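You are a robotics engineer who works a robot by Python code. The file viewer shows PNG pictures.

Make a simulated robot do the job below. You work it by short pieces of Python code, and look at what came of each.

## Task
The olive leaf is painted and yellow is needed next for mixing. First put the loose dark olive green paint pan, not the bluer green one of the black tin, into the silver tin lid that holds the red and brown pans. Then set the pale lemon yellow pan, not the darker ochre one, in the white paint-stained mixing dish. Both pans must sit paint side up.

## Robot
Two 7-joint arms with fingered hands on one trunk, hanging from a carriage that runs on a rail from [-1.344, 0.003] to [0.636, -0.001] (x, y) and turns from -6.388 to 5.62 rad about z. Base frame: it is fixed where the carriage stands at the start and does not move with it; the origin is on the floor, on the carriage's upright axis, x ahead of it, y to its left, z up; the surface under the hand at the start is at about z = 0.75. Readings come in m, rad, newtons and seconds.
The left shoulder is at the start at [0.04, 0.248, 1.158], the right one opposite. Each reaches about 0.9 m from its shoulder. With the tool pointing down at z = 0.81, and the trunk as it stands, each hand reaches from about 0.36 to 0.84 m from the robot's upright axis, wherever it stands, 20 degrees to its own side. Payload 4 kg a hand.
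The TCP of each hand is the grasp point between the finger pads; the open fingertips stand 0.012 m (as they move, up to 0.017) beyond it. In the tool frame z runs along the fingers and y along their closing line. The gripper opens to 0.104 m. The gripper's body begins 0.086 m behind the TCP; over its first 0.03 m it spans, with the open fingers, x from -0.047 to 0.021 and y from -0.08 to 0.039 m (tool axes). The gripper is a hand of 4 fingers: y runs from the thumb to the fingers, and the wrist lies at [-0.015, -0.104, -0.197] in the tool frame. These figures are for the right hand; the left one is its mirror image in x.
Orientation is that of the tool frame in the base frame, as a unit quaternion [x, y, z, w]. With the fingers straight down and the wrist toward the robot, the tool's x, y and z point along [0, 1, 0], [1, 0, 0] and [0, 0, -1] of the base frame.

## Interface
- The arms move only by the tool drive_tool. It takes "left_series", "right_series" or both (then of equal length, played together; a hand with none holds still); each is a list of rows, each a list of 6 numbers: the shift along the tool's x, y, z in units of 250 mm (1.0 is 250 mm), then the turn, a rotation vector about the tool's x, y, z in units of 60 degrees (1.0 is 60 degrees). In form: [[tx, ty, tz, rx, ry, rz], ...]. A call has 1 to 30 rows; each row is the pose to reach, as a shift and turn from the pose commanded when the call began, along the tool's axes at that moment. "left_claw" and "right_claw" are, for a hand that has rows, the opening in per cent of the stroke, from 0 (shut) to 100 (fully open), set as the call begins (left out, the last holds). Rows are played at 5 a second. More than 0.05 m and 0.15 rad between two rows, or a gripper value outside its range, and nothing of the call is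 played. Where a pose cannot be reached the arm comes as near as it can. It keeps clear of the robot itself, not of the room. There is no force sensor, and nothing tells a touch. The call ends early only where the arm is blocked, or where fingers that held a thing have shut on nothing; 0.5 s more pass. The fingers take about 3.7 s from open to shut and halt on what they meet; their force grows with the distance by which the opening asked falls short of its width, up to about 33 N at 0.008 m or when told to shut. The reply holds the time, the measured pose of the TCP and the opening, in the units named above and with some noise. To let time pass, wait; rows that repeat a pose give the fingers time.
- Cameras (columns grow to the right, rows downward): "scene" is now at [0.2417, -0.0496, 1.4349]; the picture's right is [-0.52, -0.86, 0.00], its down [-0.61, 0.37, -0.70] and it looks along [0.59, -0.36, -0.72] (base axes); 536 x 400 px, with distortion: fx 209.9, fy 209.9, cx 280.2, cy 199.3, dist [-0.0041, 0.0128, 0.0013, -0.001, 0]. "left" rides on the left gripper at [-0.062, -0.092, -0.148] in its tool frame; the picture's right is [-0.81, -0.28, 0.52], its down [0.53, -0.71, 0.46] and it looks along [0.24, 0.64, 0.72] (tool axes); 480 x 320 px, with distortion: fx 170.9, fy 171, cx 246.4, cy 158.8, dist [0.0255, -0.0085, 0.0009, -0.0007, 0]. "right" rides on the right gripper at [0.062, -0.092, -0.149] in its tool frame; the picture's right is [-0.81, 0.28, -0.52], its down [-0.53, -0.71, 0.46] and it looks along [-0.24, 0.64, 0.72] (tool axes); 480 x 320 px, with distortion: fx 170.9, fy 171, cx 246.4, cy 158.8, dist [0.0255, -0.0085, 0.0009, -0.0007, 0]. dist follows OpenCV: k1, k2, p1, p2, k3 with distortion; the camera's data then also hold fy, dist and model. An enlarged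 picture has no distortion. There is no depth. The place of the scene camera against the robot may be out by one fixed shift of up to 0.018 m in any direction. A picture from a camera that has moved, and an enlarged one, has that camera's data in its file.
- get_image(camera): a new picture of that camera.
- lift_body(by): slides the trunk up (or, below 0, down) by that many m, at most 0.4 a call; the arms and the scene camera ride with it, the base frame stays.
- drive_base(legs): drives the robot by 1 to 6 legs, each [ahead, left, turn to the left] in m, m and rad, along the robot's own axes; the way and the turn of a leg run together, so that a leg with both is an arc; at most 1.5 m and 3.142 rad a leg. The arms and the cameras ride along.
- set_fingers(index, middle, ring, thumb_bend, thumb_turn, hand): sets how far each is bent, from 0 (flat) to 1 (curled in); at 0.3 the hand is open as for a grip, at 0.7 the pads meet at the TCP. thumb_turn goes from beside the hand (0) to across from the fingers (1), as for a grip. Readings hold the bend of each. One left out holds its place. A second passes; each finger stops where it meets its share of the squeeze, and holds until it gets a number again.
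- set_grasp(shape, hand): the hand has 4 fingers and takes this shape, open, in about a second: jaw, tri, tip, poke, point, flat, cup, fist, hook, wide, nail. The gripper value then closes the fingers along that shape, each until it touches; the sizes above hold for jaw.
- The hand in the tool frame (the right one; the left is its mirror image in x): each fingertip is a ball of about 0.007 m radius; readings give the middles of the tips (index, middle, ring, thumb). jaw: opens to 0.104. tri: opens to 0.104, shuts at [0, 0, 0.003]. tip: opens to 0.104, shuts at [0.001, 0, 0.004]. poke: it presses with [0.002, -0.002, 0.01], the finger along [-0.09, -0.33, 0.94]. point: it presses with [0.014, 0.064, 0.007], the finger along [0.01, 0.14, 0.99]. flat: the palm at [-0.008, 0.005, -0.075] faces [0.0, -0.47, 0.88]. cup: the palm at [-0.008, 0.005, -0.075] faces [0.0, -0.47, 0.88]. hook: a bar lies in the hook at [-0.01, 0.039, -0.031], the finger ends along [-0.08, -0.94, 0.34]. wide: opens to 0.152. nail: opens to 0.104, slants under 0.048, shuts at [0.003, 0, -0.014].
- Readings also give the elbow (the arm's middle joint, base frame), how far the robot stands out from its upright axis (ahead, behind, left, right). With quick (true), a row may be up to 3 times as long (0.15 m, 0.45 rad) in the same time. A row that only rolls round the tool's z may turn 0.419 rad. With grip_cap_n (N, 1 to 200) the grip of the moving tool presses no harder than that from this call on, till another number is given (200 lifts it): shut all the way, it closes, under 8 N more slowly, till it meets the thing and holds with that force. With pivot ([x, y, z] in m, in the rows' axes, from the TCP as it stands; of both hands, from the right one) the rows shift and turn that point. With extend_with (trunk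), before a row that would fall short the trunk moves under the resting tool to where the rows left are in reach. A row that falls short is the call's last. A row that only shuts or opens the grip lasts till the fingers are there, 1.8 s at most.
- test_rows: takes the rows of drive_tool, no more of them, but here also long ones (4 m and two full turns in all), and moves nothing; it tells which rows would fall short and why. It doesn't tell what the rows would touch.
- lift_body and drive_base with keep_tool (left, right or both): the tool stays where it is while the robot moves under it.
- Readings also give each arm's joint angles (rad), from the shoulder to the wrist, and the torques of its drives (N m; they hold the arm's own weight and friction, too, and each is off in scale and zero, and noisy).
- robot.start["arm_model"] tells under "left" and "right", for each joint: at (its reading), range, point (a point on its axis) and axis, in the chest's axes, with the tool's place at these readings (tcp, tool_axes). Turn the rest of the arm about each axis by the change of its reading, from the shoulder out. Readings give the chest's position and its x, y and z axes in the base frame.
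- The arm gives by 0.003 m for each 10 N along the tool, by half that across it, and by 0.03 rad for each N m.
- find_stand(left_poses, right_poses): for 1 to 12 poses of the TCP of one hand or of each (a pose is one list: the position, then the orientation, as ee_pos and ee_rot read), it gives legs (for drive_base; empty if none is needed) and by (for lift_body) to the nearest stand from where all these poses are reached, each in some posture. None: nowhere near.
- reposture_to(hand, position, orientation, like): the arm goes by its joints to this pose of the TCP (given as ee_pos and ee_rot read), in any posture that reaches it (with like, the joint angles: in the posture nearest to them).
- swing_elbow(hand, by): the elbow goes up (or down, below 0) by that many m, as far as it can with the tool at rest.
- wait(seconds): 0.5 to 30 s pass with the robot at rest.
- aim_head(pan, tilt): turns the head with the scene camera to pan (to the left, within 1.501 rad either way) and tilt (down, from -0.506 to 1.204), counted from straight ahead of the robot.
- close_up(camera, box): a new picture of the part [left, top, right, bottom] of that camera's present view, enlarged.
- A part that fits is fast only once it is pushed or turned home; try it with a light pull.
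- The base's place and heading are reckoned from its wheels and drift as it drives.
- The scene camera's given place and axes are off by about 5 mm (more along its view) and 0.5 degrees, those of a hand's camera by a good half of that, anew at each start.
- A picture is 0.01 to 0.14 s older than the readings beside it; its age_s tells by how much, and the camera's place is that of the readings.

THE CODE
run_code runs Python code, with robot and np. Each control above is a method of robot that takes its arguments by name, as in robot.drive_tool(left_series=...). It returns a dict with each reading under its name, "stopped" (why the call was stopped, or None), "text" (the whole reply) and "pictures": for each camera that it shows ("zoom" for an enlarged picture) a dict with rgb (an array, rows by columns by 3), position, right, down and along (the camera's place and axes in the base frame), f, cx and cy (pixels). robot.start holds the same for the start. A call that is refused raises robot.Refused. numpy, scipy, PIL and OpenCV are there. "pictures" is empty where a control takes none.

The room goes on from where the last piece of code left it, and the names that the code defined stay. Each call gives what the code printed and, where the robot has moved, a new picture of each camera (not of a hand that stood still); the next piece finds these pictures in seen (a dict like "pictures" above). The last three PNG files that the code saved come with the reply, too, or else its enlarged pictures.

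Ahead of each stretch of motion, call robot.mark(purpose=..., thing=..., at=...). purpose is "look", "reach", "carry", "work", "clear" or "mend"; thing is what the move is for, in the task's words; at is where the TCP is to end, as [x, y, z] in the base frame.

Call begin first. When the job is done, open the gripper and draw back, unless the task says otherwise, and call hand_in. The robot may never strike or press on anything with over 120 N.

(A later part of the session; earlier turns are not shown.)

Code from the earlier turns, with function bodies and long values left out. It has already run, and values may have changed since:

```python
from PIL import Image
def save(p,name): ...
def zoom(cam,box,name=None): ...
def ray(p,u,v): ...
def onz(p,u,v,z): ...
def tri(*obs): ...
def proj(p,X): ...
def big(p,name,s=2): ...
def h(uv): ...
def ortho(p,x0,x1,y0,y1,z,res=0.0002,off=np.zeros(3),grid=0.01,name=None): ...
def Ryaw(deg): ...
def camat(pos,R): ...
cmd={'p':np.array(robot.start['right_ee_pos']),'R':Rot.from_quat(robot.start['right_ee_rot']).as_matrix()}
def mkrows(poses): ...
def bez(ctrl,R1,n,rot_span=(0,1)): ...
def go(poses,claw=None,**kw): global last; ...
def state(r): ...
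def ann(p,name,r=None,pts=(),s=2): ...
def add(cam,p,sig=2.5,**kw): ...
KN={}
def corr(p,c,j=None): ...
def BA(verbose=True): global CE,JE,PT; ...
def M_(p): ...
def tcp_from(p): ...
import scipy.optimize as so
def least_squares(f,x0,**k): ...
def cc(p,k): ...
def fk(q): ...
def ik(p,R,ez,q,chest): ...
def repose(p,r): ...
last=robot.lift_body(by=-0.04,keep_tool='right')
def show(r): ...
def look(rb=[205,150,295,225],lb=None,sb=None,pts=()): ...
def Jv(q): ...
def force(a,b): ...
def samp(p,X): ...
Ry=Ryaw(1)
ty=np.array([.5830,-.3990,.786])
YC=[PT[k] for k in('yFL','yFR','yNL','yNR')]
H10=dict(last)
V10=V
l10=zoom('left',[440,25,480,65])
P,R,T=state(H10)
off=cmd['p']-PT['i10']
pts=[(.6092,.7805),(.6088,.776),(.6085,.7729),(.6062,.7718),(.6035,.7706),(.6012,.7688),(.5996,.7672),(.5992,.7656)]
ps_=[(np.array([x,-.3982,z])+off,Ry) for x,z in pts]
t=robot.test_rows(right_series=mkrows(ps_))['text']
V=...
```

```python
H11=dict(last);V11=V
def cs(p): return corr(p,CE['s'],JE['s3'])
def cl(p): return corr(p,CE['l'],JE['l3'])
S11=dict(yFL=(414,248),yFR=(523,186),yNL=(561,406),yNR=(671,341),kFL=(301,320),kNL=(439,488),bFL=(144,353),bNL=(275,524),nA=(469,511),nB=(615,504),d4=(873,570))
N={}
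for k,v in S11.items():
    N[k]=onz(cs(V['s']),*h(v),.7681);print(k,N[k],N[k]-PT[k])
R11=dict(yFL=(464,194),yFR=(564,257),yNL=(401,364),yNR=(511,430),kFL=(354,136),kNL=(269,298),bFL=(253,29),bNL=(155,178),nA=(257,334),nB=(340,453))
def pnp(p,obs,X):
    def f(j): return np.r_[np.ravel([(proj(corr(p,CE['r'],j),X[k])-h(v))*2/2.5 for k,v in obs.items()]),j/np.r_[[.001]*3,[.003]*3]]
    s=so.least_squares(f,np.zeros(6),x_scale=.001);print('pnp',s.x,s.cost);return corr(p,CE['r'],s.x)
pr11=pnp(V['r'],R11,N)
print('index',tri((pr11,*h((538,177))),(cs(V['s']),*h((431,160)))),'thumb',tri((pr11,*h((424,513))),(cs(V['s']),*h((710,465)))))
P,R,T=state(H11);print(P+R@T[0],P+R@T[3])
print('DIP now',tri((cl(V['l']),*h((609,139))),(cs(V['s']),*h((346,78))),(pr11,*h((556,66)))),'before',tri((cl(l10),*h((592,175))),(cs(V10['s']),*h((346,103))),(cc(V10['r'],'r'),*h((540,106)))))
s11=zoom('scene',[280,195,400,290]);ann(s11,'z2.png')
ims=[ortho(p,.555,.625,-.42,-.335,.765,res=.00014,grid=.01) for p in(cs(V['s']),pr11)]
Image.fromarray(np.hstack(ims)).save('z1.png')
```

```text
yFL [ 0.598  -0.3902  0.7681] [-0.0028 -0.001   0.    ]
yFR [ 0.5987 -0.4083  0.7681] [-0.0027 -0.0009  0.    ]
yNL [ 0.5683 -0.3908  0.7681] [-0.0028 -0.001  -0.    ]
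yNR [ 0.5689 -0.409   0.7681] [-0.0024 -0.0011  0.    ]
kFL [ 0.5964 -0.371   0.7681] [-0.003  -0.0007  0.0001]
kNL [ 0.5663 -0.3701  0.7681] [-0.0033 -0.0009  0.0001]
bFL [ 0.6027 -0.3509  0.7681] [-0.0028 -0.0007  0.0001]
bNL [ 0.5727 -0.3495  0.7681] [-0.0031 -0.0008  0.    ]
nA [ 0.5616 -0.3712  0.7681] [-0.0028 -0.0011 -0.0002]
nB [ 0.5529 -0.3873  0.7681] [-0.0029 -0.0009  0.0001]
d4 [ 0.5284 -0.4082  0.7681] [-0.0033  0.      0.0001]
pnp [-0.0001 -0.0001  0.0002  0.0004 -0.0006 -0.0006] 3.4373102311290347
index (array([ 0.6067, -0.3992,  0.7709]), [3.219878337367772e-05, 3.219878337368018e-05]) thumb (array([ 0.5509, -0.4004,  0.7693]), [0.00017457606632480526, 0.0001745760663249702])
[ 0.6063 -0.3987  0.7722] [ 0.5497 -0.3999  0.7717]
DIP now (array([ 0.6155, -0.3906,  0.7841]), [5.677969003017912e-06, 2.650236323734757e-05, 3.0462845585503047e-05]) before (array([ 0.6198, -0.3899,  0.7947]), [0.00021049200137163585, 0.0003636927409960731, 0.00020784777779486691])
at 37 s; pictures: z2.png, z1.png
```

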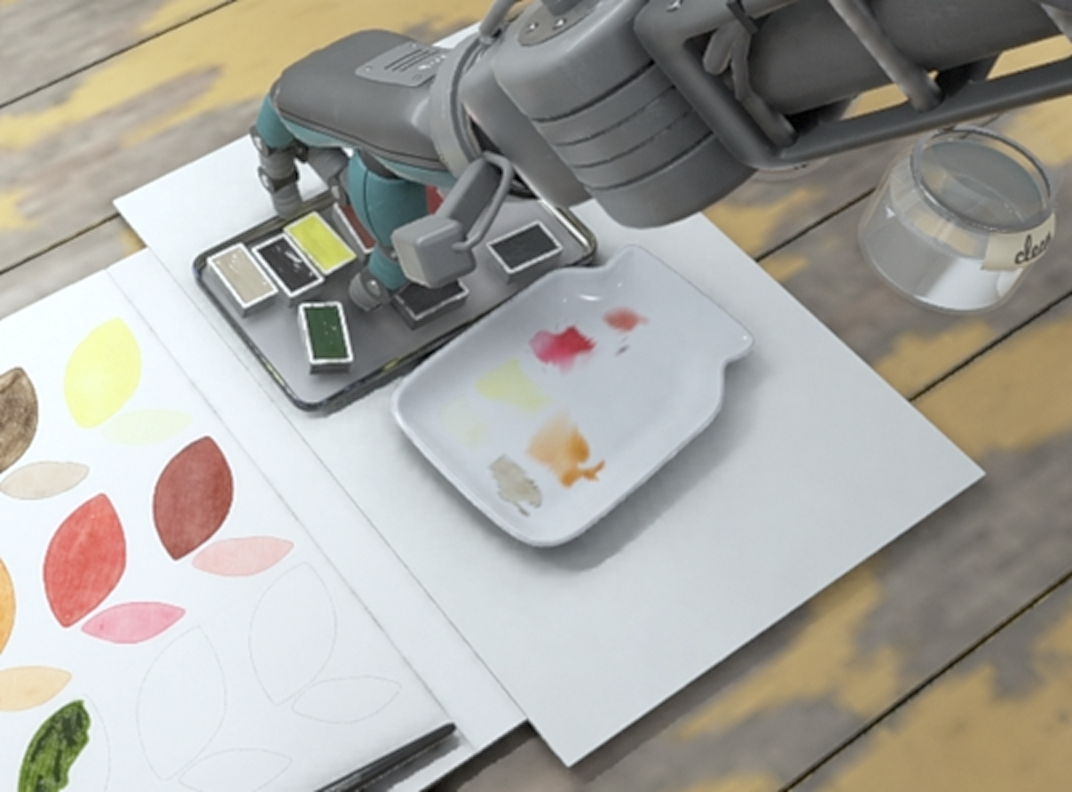

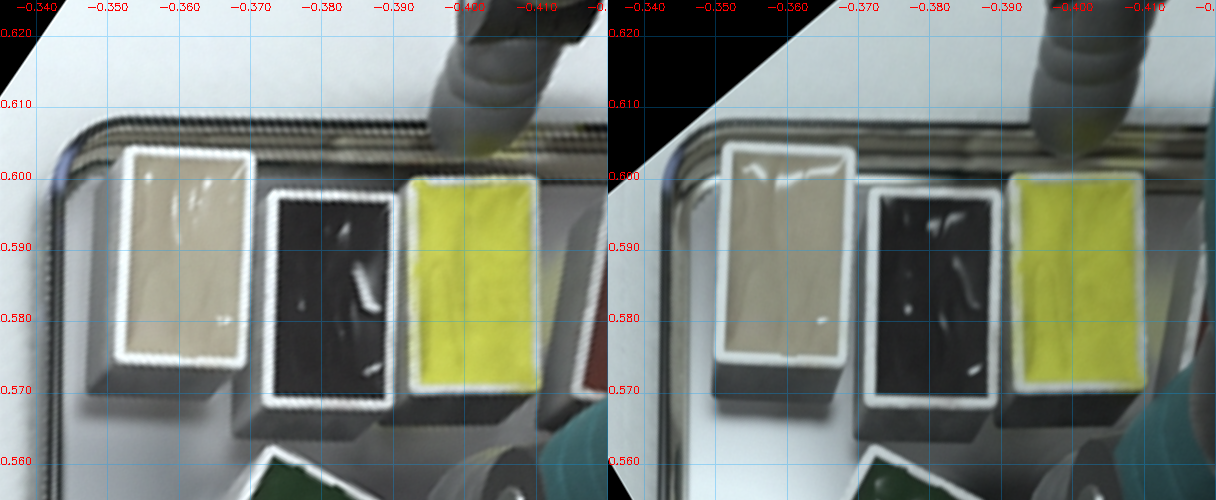

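```python
def B(x,y,z): return (np.array([x,y,z])+off,Ry)
robot.mark(purpose='mend',thing='pale lemon yellow pan (fingertip caught on the lid rim)',at=[float(v) for v in B(.596,-.399,.766)[0]])
r=go([B(.6025,-.3986,.770),B(.6045,-.399,.7742)]);force(H10,r)
YC=[N[k] for k in('yFL','yFR','yNL','yNR')]
V=look(rb=[200,150,290,230],lb=[440,35,480,75],sb=[296,214,332,241],pts=YC)
```

```text
stopped None
t: 38.4
right_ee_pos: [0.5784, -0.403, 0.7774]
right_ee_rot: [0.699, 0.715, 0.001, 0.001]
right_gripper_width: 0.0369
right_shape: tip
right_bend: [0.57, 0.93, 0.95, 0.55, 1.0]
right_fingertips: [[-0.0004, 0.0244, 0.0041], [-0.0084, -0.0039, -0.0469], [-0.0247, -0.0074, -0.0552], [0.0005, -0.0279, 0.0026]]
right_joint angles: [-0.864, 2.464, 0.049, 1.735, 0.593, -0.131, 1.862]
right_joint torques: [14.56, 6.74, 3.79, -3.84, 0.04, -0.03, -0.06]
right_elbow: [0.2547, -0.4515, 1.249]
right joints allow a turn about the tool's z of: [1.571, -1.222]
chest position: [-0.0004, 0.0001, 1.107]
  cmd [ 0.5781 -0.4006  0.7765]
dtau [ 0.51  0.83 -0.1   0.5   0.19  0.1   0.06] per N up [-0.5378 -0.1    -0.2461  0.2313  0.0045  0.0182 -0.0091] Fz -0.5193819687919861 F [ 2.0501 -0.5161 -2.1928]
at 38 s; pictures: scene, right, z1.png, z2.png, z3.png
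```

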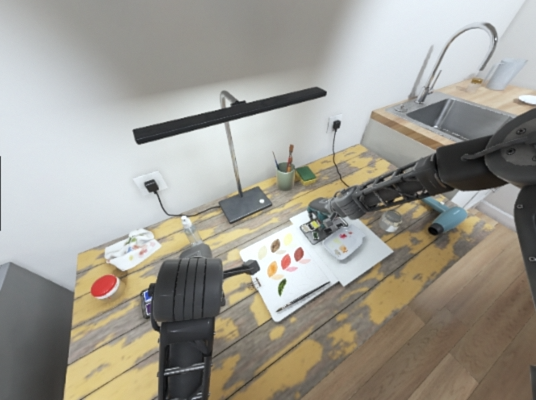

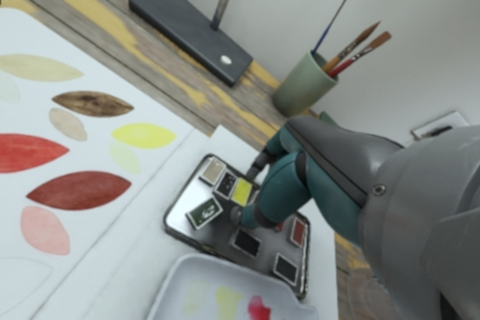

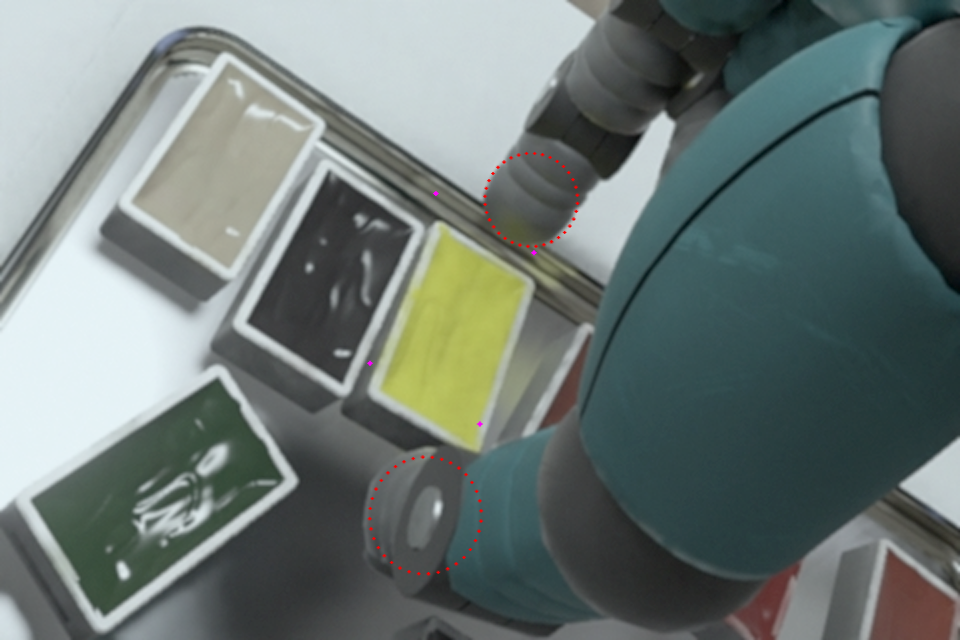

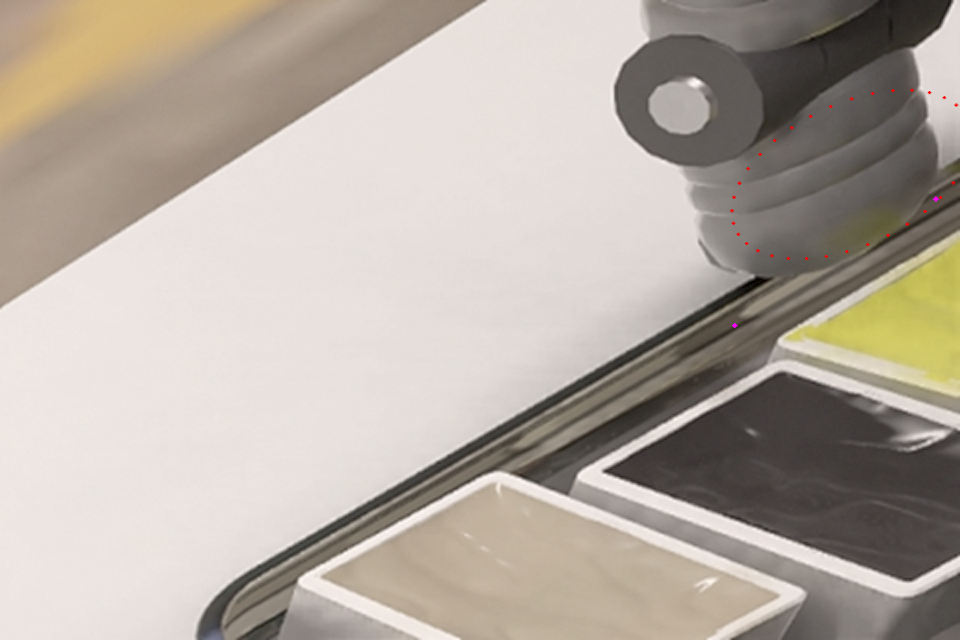

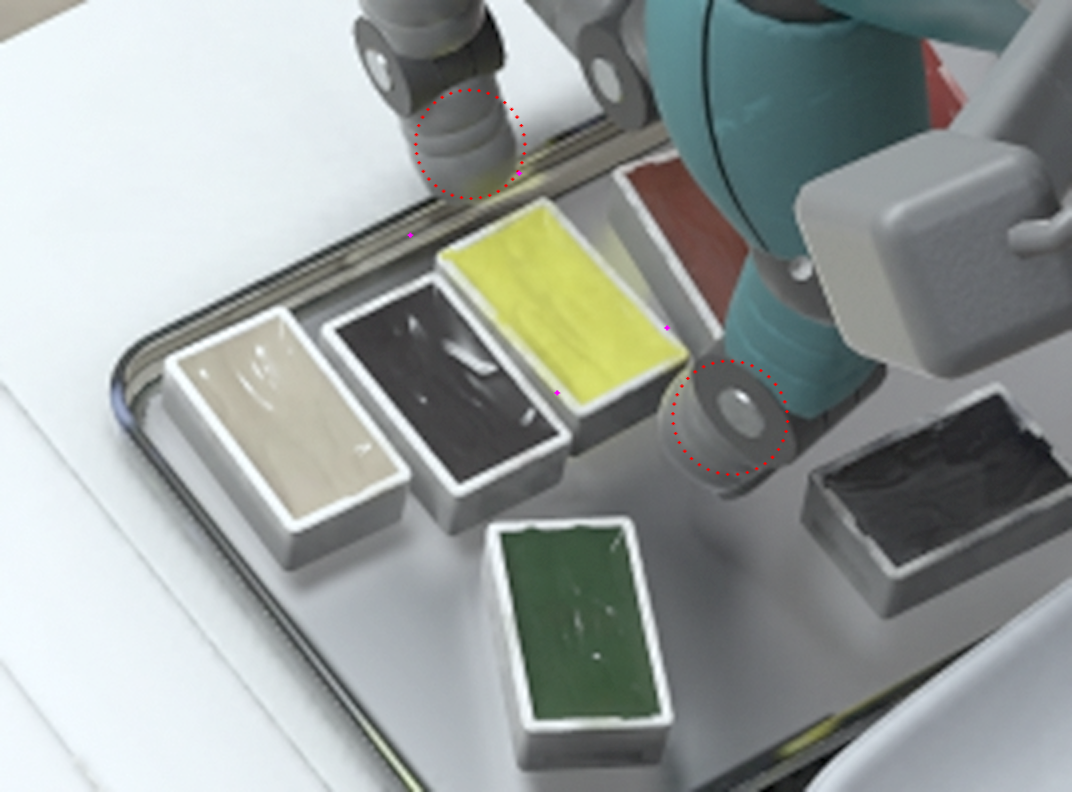

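```python
H12=dict(last);V12=V
S12=dict(yFL=(434,258),yFR=(543,196),yNL=(581,417),yNR=(692,352),kFL=(320,328),kNL=(457,499),bFL=(162,361),bNL=(292,535),nA=(486,522),nB=(632,516),d4=(891,583))
N0=N;N={}
for k,v in S12.items():
    N[k]=onz(cs(V['s']),*h(v),.7681);print(k,N[k],N[k]-PT[k])
R12=dict(yFL=(436,218),yFR=(537,281),yNL=(367,388),yNR=(478,455),kFL=(325,159),kNL=(233,322),bFL=(223,51),bNL=(118,204),nA=(218,362),nB=(300,483))
pr12=pnp(V['r'],R12,N)
I12=tri((pr12,*h((531,204))),(cs(V['s']),*h((468,150))));T12=tri((pr12,*h((424,513))),(cs(V['s']),*h((720,428))))
print('index',I12,'thumb',T12)
P,R,T=state(H12);print(P+R@T[0],P+R@T[3])
print('DIP now',tri((cl(V['l']),*h((679,106))),(cs(V['s']),*h((379,68))),(pr12,*h((548,94)))))
print('IP now',tri((cs(V['s']),*h((738,414))),(pr12,*h((425,517)))),'11',tri((cs(V11['s']),*h((730,452))),(pr11,*h((425,517)))),'10',tri((cs(V10['s']),*h((682,416))),(corr(V10['r'],CE['r'],JE['r10']),*h((431,494)))))
ims=[ortho(p,.545,.625,-.425,-.335,.765,res=.00015,grid=.01) for p in(cs(V['s']),pr12)]
Image.fromarray(np.hstack(ims)).save('z1.png')
s12=zoom('scene',[310,218,378,268]);ann(cs(s12),'z2.png',None,[PT['sp'],PT['so']])
```

```text
yFL [ 0.5936 -0.3909  0.7681] [-0.0073 -0.0017  0.    ]
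yFR [ 0.5942 -0.409   0.7681] [-0.0072 -0.0016  0.    ]
yNL [ 0.5638 -0.3914  0.7681] [-0.0073 -0.0016 -0.    ]
yNR [ 0.5644 -0.4096  0.7681] [-0.0069 -0.0017  0.    ]
kFL [ 0.5923 -0.3718  0.7681] [-0.0071 -0.0015  0.0001]
kNL [ 0.562  -0.3705  0.7681] [-0.0076 -0.0013  0.0001]
bFL [ 0.5986 -0.3516  0.7681] [-0.0068 -0.0015  0.0001]
bNL [ 0.5685 -0.3499  0.7681] [-0.0073 -0.0012  0.    ]
nA [ 0.5574 -0.3715  0.7681] [-0.0069 -0.0014 -0.0002]
nB [ 0.5486 -0.3875  0.7681] [-0.0072 -0.0011  0.0001]
d4 [ 0.524  -0.4083  0.7681] [-0.0077 -0.0001  0.0001]
pnp [-0.0006 -0.0001 -0.0006  0.0005 -0.0016 -0.0005] 8.605173231211483
index (array([ 0.6029, -0.403 ,  0.7719]), [0.00020310097148293918, 0.00020310097148279666]) thumb (array([ 0.552 , -0.4037,  0.7707]), [2.8720206358769183e-05, 2.8720206358828977e-05])
[ 0.6028 -0.4028  0.7734] [ 0.5505 -0.4031  0.7747]
DIP now (array([ 0.6134, -0.395 ,  0.7833]), [0.00042501743980198105, 0.00018412412477158141, 0.0003277198876347294])
IP now (array([ 0.5435, -0.3967,  0.7887]), [7.866129550521887e-05, 7.866129550535133e-05]) 11 (array([ 0.5414, -0.3927,  0.7888]), [6.361971749292548e-05, 6.361971749309463e-05]) 10 (array([ 0.5476, -0.3916,  0.8017]), [1.0659346645804227e-05, 1.0659346646043612e-05])
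at 38 s; pictures: z1.png, z2.png
```

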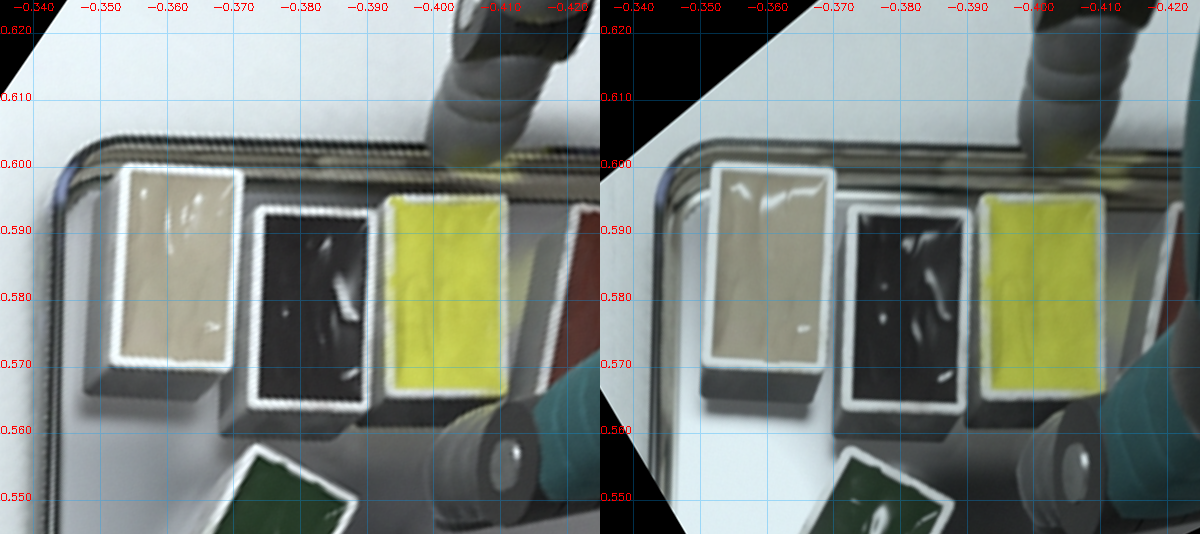

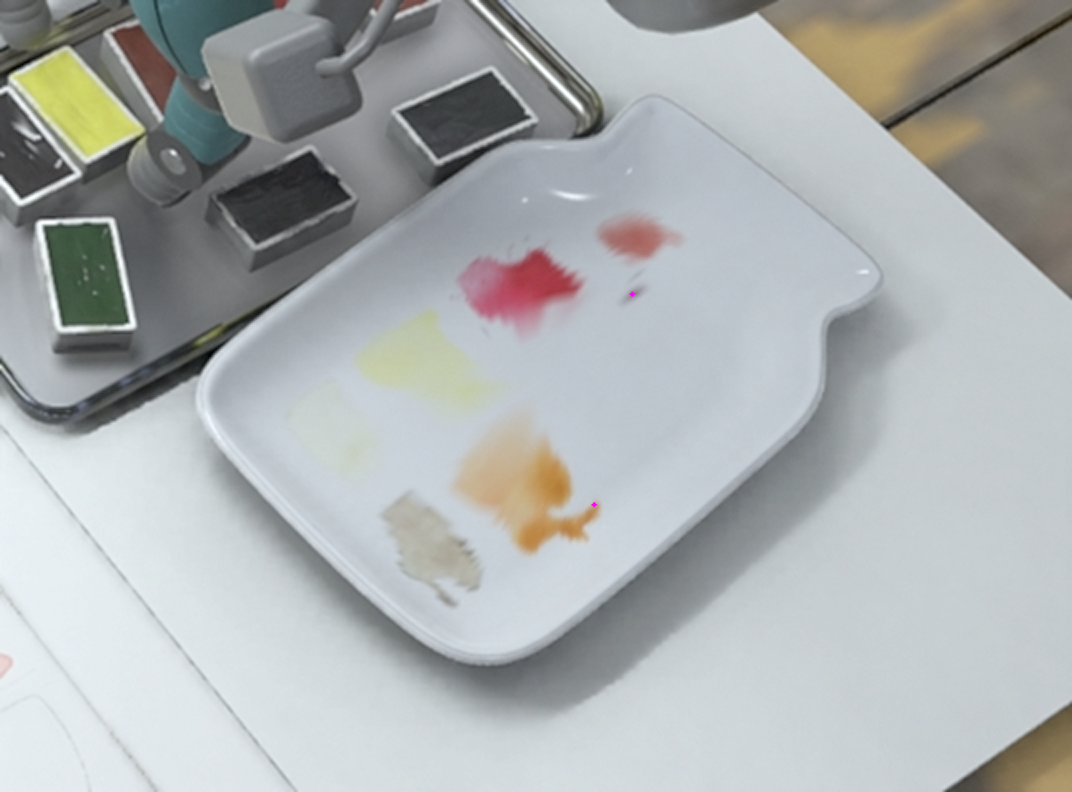

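```python
print(H12['text'])
import re,json
def cmdtip():
    out=[]
    for d in np.linspace(0,.0008,5):
        t=robot.test_rows(right_series=mkrows([(cmd['p']+d,cmd['R'])]))['text']
        out.append(np.array(json.loads(t[t.index('[['):t.index(']]')+2]))-d)
    return np.mean(out,0)
c=cmdtip();print(c,[cmd['p']+cmd['R']@t for t in T])
big(zoom('left',[458,42,480,60]),'z1.png')
big(zoom('right',[236,164,266,184]),'z2.png')
```

```text
t: 38.4
left_ee_pos: [0.493, -0.018, 0.9355]
left_ee_rot: [0.707, 0.707, 0.0, -0.001]
left_gripper_width: 0.1038
left_shape: jaw
left_bend: [0.3, 0.3, 0.3, 0.3, 0.97]
left_fingertips: [[-0.0062, 0.0583, 0.0027], [0.0112, 0.0589, 0.0036], [0.0286, 0.0603, 0.0001], [-0.0001, -0.0593, 0.0017]]
left_joint angles: [0.567, -0.251, -0.581, 1.951, -0.279, -2.009, 0.459]
left_joint torques: [9.68, -5.3, 1.13, 4.2, 0.03, 0.36, 0.07]
left_elbow: [0.2295, 0.1524, 0.8572]
right_ee_pos: [0.5784, -0.403, 0.7774]
right_ee_rot: [0.699, 0.715, 0.001, 0.001]
right_gripper_width: 0.0369
right_shape: tip
right_bend: [0.57, 0.93, 0.95, 0.55, 1.0]
right_fingertips: [[-0.0004, 0.0244, 0.0041], [-0.0084, -0.0039, -0.0469], [-0.0247, -0.0074, -0.0552], [0.0005, -0.0279, 0.0026]]
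right_joint angles: [-0.864, 2.464, 0.049, 1.735, 0.593, -0.131, 1.862]
right_joint torques: [14.56, 6.74, 3.79, -3.84, 0.04, -0.03, -0.06]
right_elbow: [0.2547, -0.4515, 1.249]
right joints allow a turn about the tool's z of: [1.571, -1.222]
trunk travel left (down, up): [-0.309, 0.454]
robot x, y, heading: [0.0007, 0.0006, -0.001]
stands out: [0.627, 0.094, 0.317, 0.523]
chest position: [-0.0004, 0.0001, 1.107]
chest axes: [[1.0, -0.0001, 0.0], [0.0001, 1.0, -0.0001], [0.0, 0.0001, 1.0]]
head pan, tilt: [-0.545, 0.801]
[[ 0.6026 -0.4008  0.7742]
 [ 0.5748 -0.4102  0.8252]
 [ 0.572  -0.4262  0.8332]
 [ 0.5506 -0.4018  0.775 ]] [array([ 0.6025, -0.4006,  0.7724]), array([ 0.5743, -0.4091,  0.8234]), array([ 0.5711, -0.4255,  0.8317]), array([ 0.5502, -0.4006,  0.7739])]
at 38 s; pictures: scene, z1.png, z2.png
```

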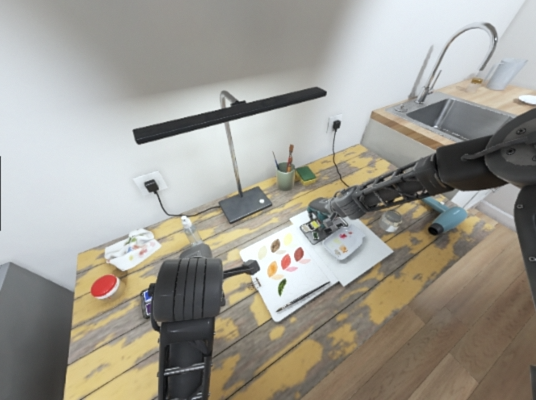

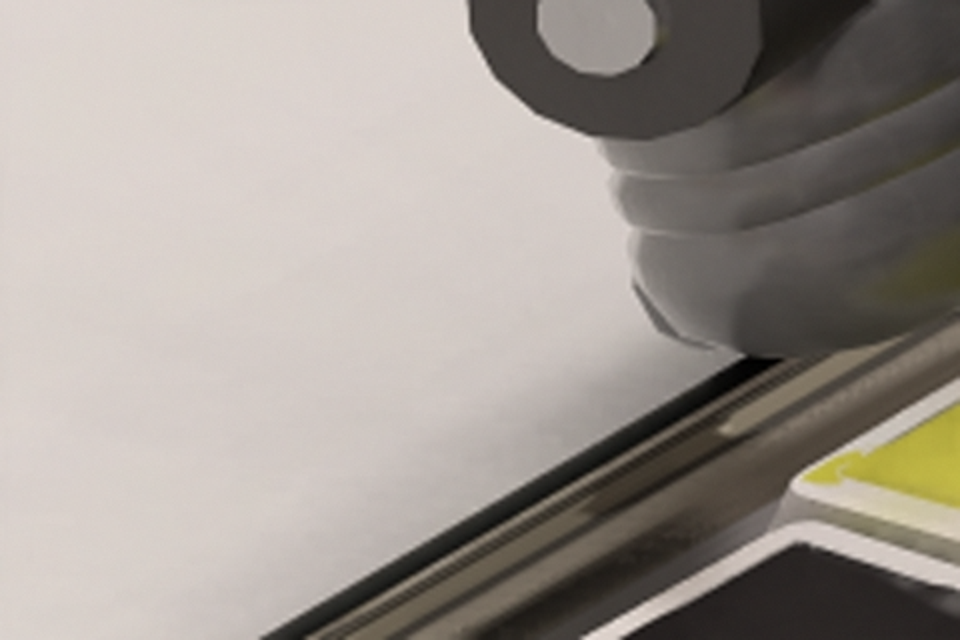

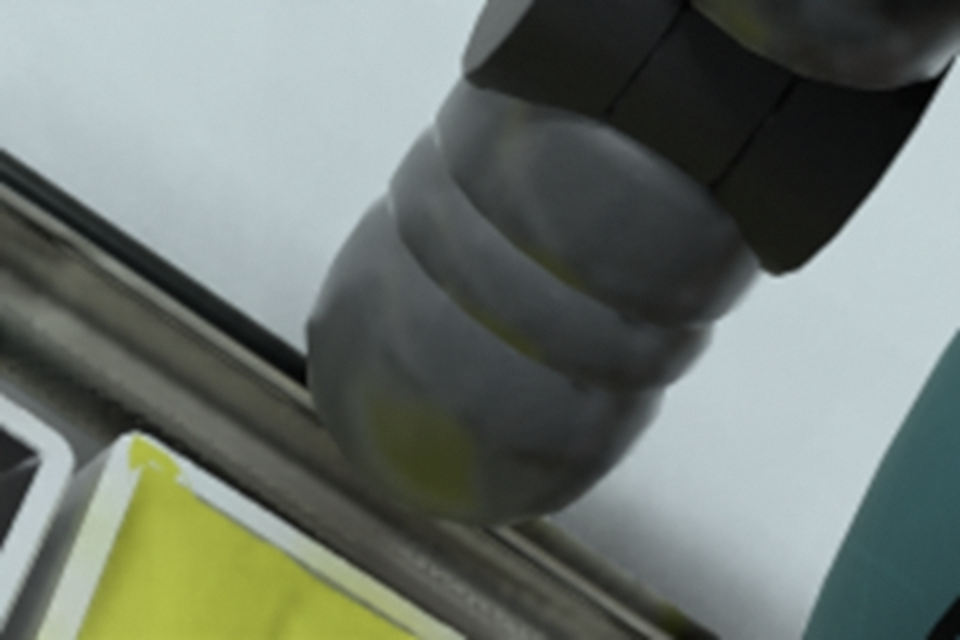

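```python
p0=cmd['p'].copy()
Ry=Ryaw(-1)
D=[(0,.0012,.002,.5),(-.003,.0028,.0018,-.5),(-.0058,.003,.0005,-1),(-.009,.003,-.0005,-1),(-.0125,.003,-.0008,-1),(-.0155,.003,-.0008,-1)]
r=go([(p0+d[:3],Ryaw(d[3])) for d in D]);force(H10,r)
YC=[N[k] for k in('yFL','yFR','yNL','yNR','kFL','kNL','nB','d4')]
V=look(rb=[200,150,290,230],lb=[440,35,480,75],sb=[296,214,332,241],pts=YC)
```

```text
stopped None
t: 40.0
right_ee_pos: [0.5631, -0.3985, 0.7778]
right_ee_rot: [0.711, 0.703, 0.001, 0.001]
right_gripper_width: 0.0394
right_shape: tip
right_bend: [0.54, 0.93, 0.95, 0.55, 1.0]
right_fingertips: [[0.0004, 0.0269, 0.0042], [-0.0084, -0.0039, -0.0469], [-0.0247, -0.0074, -0.0552], [0.0005, -0.0279, 0.0026]]
right_joint angles: [-0.829, 2.435, 0.045, 1.805, 0.593, -0.199, 1.868]
right_joint torques: [14.11, 6.65, 4.08, -3.03, -0.22, -0.22, -0.08]
right_elbow: [0.2433, -0.4592, 1.2513]
right joints allow a turn about the tool's z of: [1.571, -1.396]
chest position: [-0.0004, 0.0002, 1.1071]
  cmd [ 0.5626 -0.3976  0.7757]
dtau [ 0.06  0.74  0.19  1.31 -0.07 -0.09  0.04] per N up [-0.5223 -0.1014 -0.2551  0.2156  0.0116  0.0187 -0.0091] Fz 0.3156621791609452 F [ 2.6749 -1.3632 -1.8308]
at 40 s; pictures: scene, right, z1.png, z2.png, z3.png
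```

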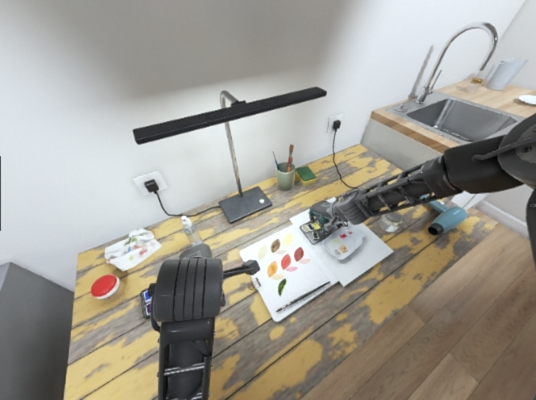

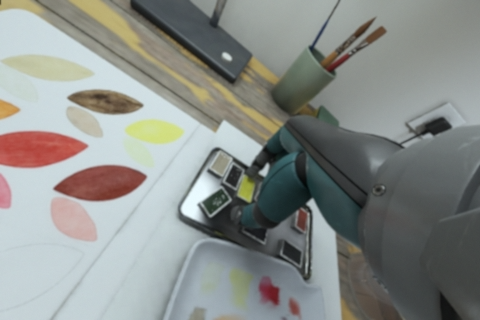

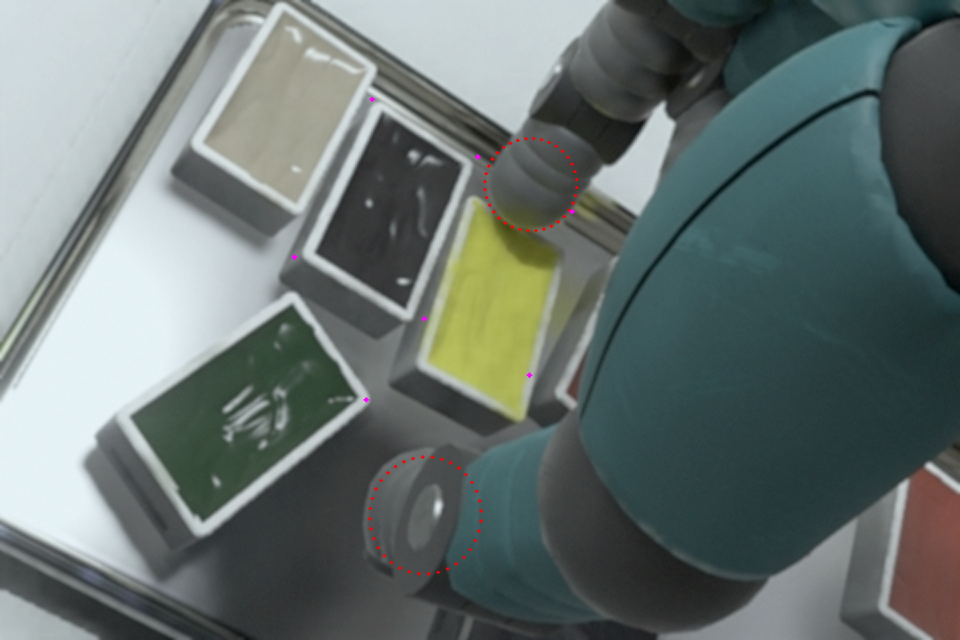

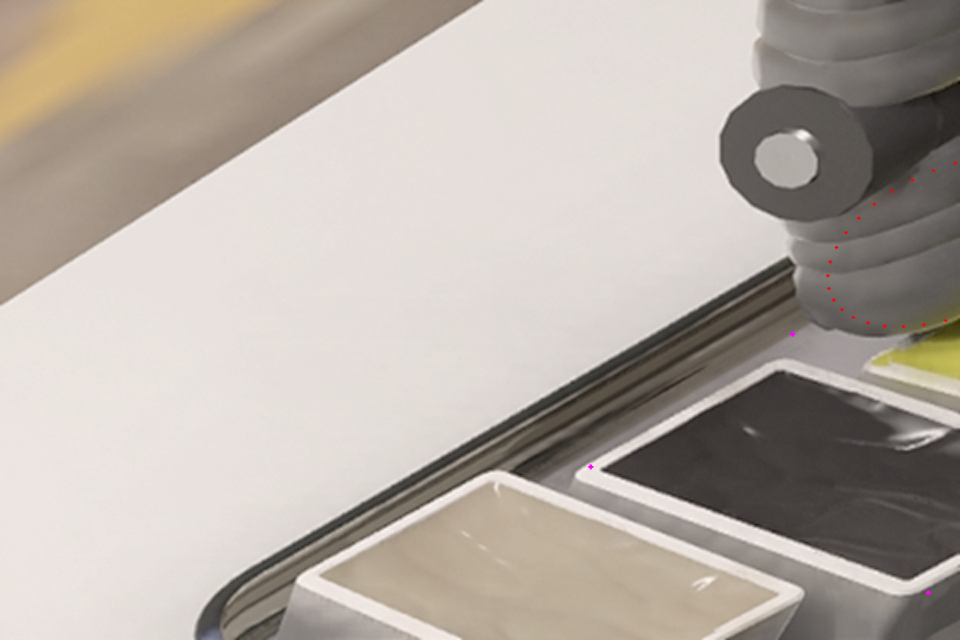

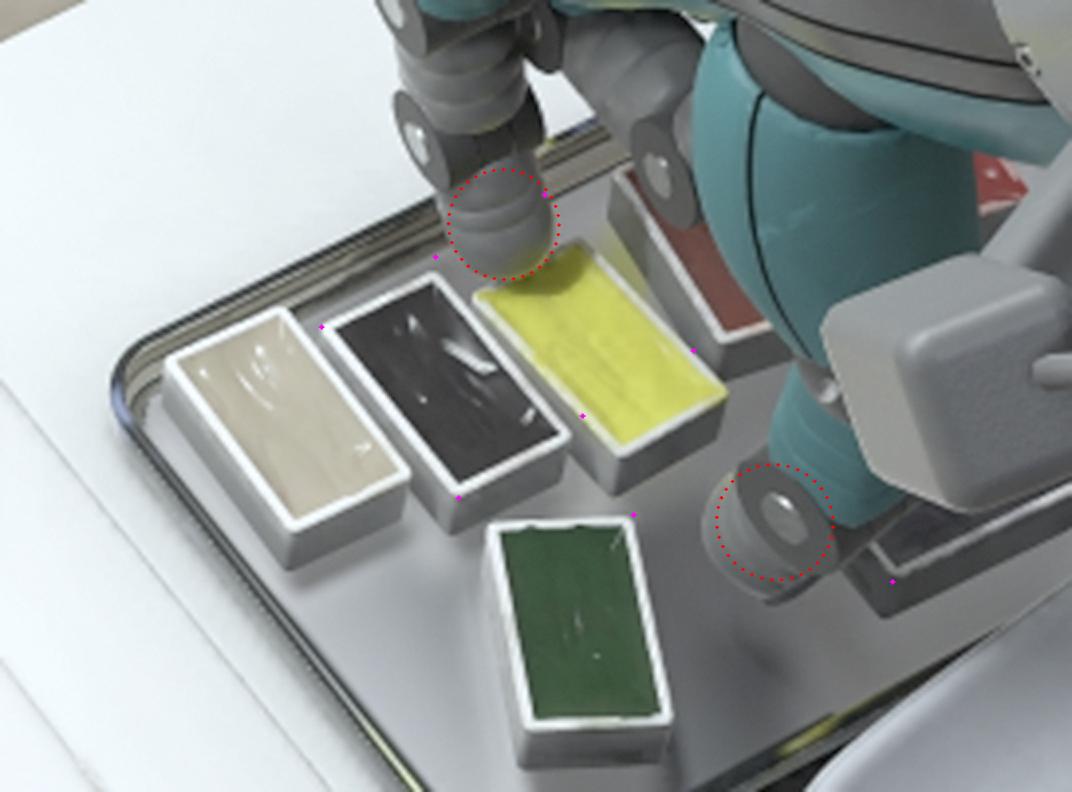

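```python
H13=dict(last);V13=V
S13=dict(yFL=(471,294),yFR=(579,237),yNL=(620,459),yNR=(731,394))
for k,v in S13.items():
    n=onz(cs(V['s']),*h(v),.7681);print(k,n,n-N[k]);N[k]=n
R13=dict(yFL=(471,195),yFR=(565,252),yNL=(414,363),yNR=(523,424),kFL=(377,101),kNL=(299,257),bFL=(280,0),bNL=(189,144),nA=(293,290),nB=(372,401))
pr13=pnp(V['r'],R13,N)
print('index',tri((pr13,*h((531,187))),(cs(V['s']),*h((503,231)))),'thumb',tri((pr13,*h((424,513))),(cs(V['s']),*h((763,532)))))
P,R,T=state(H13);print(P+R@T[0],P+R@T[3])
print('IP now',tri((cs(V['s']),*h((781,517))),(pr13,*h((425,517)))))
print('DIP now',tri((cl(V['l']),*h((785,160))),(cs(V['s']),*h((416,141))),(pr13,*h((553,77)))))
```

```text
yFL [ 0.5865 -0.3915  0.7681] [-0.007  -0.0006  0.    ]
yFR [ 0.5865 -0.4089  0.7681] [-0.0077  0.0001  0.    ]
yNL [ 0.5562 -0.3916  0.7681] [-0.0076 -0.0002  0.    ]
yNR [ 0.5567 -0.4098  0.7681] [-0.0077 -0.0001 -0.    ]
pnp [-0.0006 -0.0001 -0.0002  0.0006 -0.001  -0.0007] 2.593767586931924
index (array([ 0.589 , -0.3977,  0.7741]), [7.823134318790495e-05, 7.823134318789686e-05]) thumb (array([ 0.5377, -0.3993,  0.7691]), [3.227806367316246e-05, 3.2278063673017886e-05])
[ 0.59   -0.3984  0.7737] [ 0.5352 -0.3977  0.7751]
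IP now (array([ 0.528 , -0.3904,  0.7907]), [0.00015686948960288148, 0.00015686948960280425])
DIP now (array([ 0.6008, -0.3913,  0.7845]), [0.00017586696286306746, 0.00024163377957044557, 7.352995724105714e-05])
at 40 s; pictures: none, as the robot has not moved
```

```python
p0=cmd['p'].copy()
robot.mark(purpose='work',thing='pale lemon yellow pan, slid clear of the lid rim',at=[float(v) for v in p0+[-.0055,-.001,0]])
Ry=Ryaw(-2)
r=go([(p0+[-.003,-.0006,-.0004],Ryaw(-1.5)),(p0+[-.0058,-.001,-.0007],Ry)]);force(H13,r)
V=look(rb=[200,150,290,230],sb=[296,214,332,241],pts=[N[k] for k in('yFL','yFR','yNL','yNR','kFL','kNL','nB','d4')])
```

```text
stopped None
t: 40.6
right_ee_pos: [0.5588, -0.399, 0.7777]
right_ee_rot: [0.718, 0.696, 0.001, 0.001]
right_gripper_width: 0.0392
right_shape: tip
right_bend: [0.54, 0.93, 0.95, 0.55, 1.0]
right_fingertips: [[0.0004, 0.0269, 0.0042], [-0.0084, -0.0039, -0.0469], [-0.0247, -0.0074, -0.0552], [0.0005, -0.0279, 0.0026]]
right_joint angles: [-0.82, 2.421, 0.045, 1.824, 0.592, -0.225, 1.869]
right_joint torques: [13.62, 6.91, 3.89, -2.79, -0.19, -0.19, -0.04]
right_elbow: [0.2391, -0.4586, 1.2506]
right joints allow a turn about the tool's z of: [1.571, -1.571]
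chest position: [-0.0003, 0.0002, 1.1071]
  cmd [ 0.5568 -0.3986  0.775 ]
dtau [-0.49  0.26 -0.19  0.24  0.03  0.03  0.04] per N up [-0.5181 -0.1029 -0.2591  0.2107  0.0144  0.0194 -0.009 ] Fz 0.8373865344634069 F [-0.2466 -0.2658  1.0866]
at 41 s; pictures: scene, right, z1.png, z3.png
```

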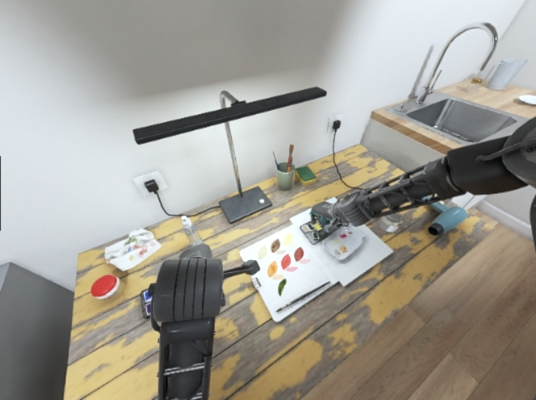

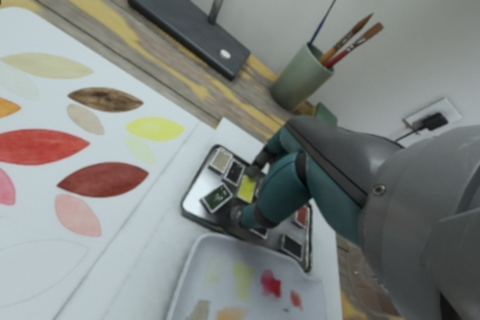

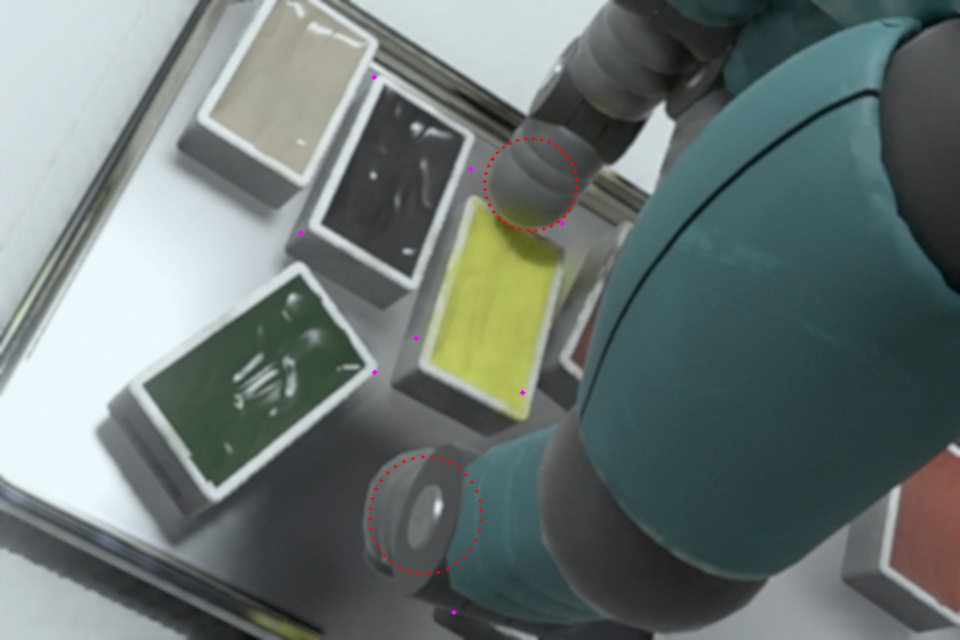

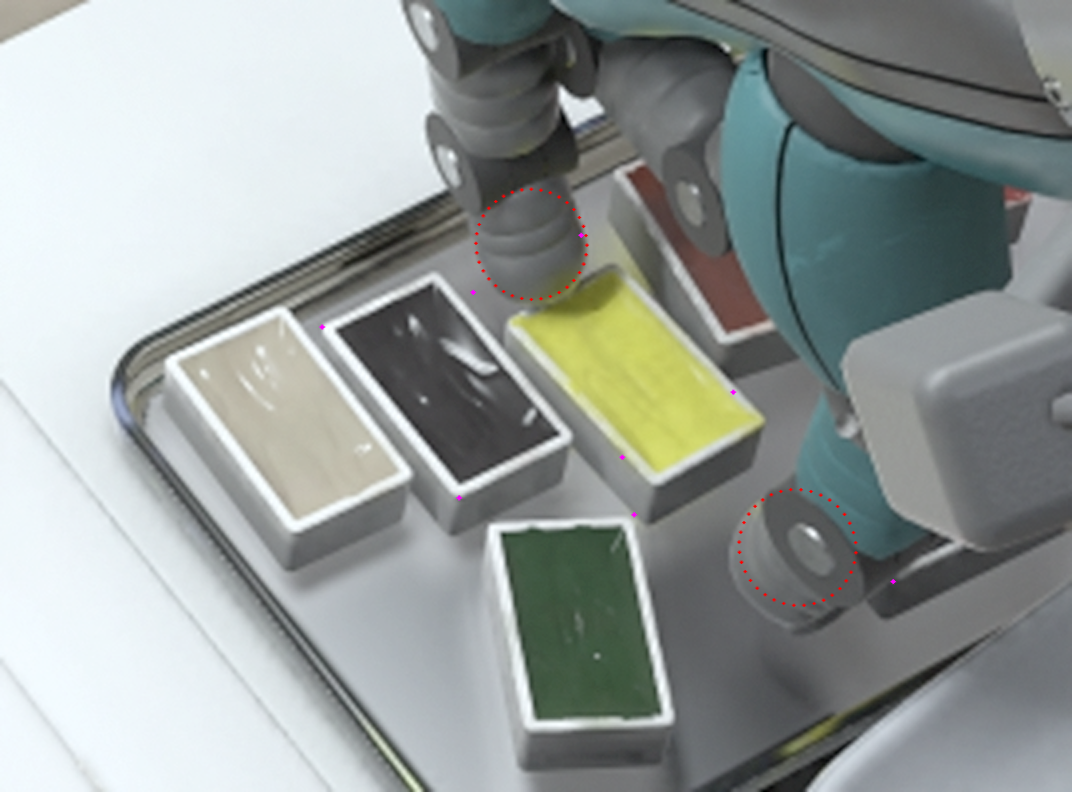

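```python
H14=dict(last);V14=V
for k,v in dict(yFL=(504,320),yFR=(614,263),yNL=(655,488),yNR=(767,421)).items():
    n=onz(cs(V['s']),*h(v),.7681);print(k,n,n-N[k]);N[k]=n
ty=np.array([.5638,-.3988,.7678])
robot.mark(purpose='reach',thing='pale lemon yellow pan',at=[.5638,-.3988,.7696])
r=go([([.5608,-.3987,.7757],Ry),([.5638,-.3988,.7748],Ry),([.5638,-.3988,.7722],Ry),([.5638,-.3988,.7696],Ry),(ty,Ry)]);force(H13,r)
V=look(rb=[200,150,290,230],lb=[450,45,480,75],sb=[296,214,332,241],pts=[N[k] for k in('yFL','yFR','yNL','yNR','kFL','kNL','nB','d4')])
```

```text
yFL [ 0.581  -0.3924  0.7681] [-0.0055 -0.001   0.    ]
yFR [ 0.5808 -0.41    0.7681] [-0.0057 -0.0011  0.    ]
yNL [ 0.5505 -0.3925  0.7681] [-0.0057 -0.0009  0.    ]
yNR [ 0.5511 -0.4109  0.7681] [-0.0056 -0.0011  0.    ]
stopped None
t: 42.2
right_ee_pos: [0.5655, -0.4012, 0.77]
right_ee_rot: [0.718, 0.696, 0.001, 0.0]
right_gripper_width: 0.0398
right_shape: tip
right_bend: [0.55, 0.93, 0.95, 0.55, 1.0]
right_fingertips: [[0.0004, 0.0269, 0.0042], [-0.0084, -0.0039, -0.0469], [-0.0247, -0.0074, -0.0552], [0.0005, -0.0279, 0.0026]]
right_joint angles: [-0.857, 2.426, 0.066, 1.791, 0.597, -0.216, 1.869]
right_joint torques: [12.45, 6.1, 2.94, -2.78, -0.13, -0.1, -0.11]
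right_elbow: [0.2475, -0.4606, 1.2431]
right joints allow a turn about the tool's z of: [1.396, -1.396]
chest position: [-0.0002, 0.0, 1.1072]
  cmd [ 0.5638 -0.3988  0.7678]
dtau [-1.66 -0.55 -1.14  0.25  0.09  0.12 -0.03] per N up [-0.5245 -0.0986 -0.2583  0.2123  0.0133  0.0186 -0.0091] Fz 3.212615953776915 F [-0.2577  0.7665  3.3372]
at 42 s; pictures: scene, right, z1.png, z2.png, z3.png
```

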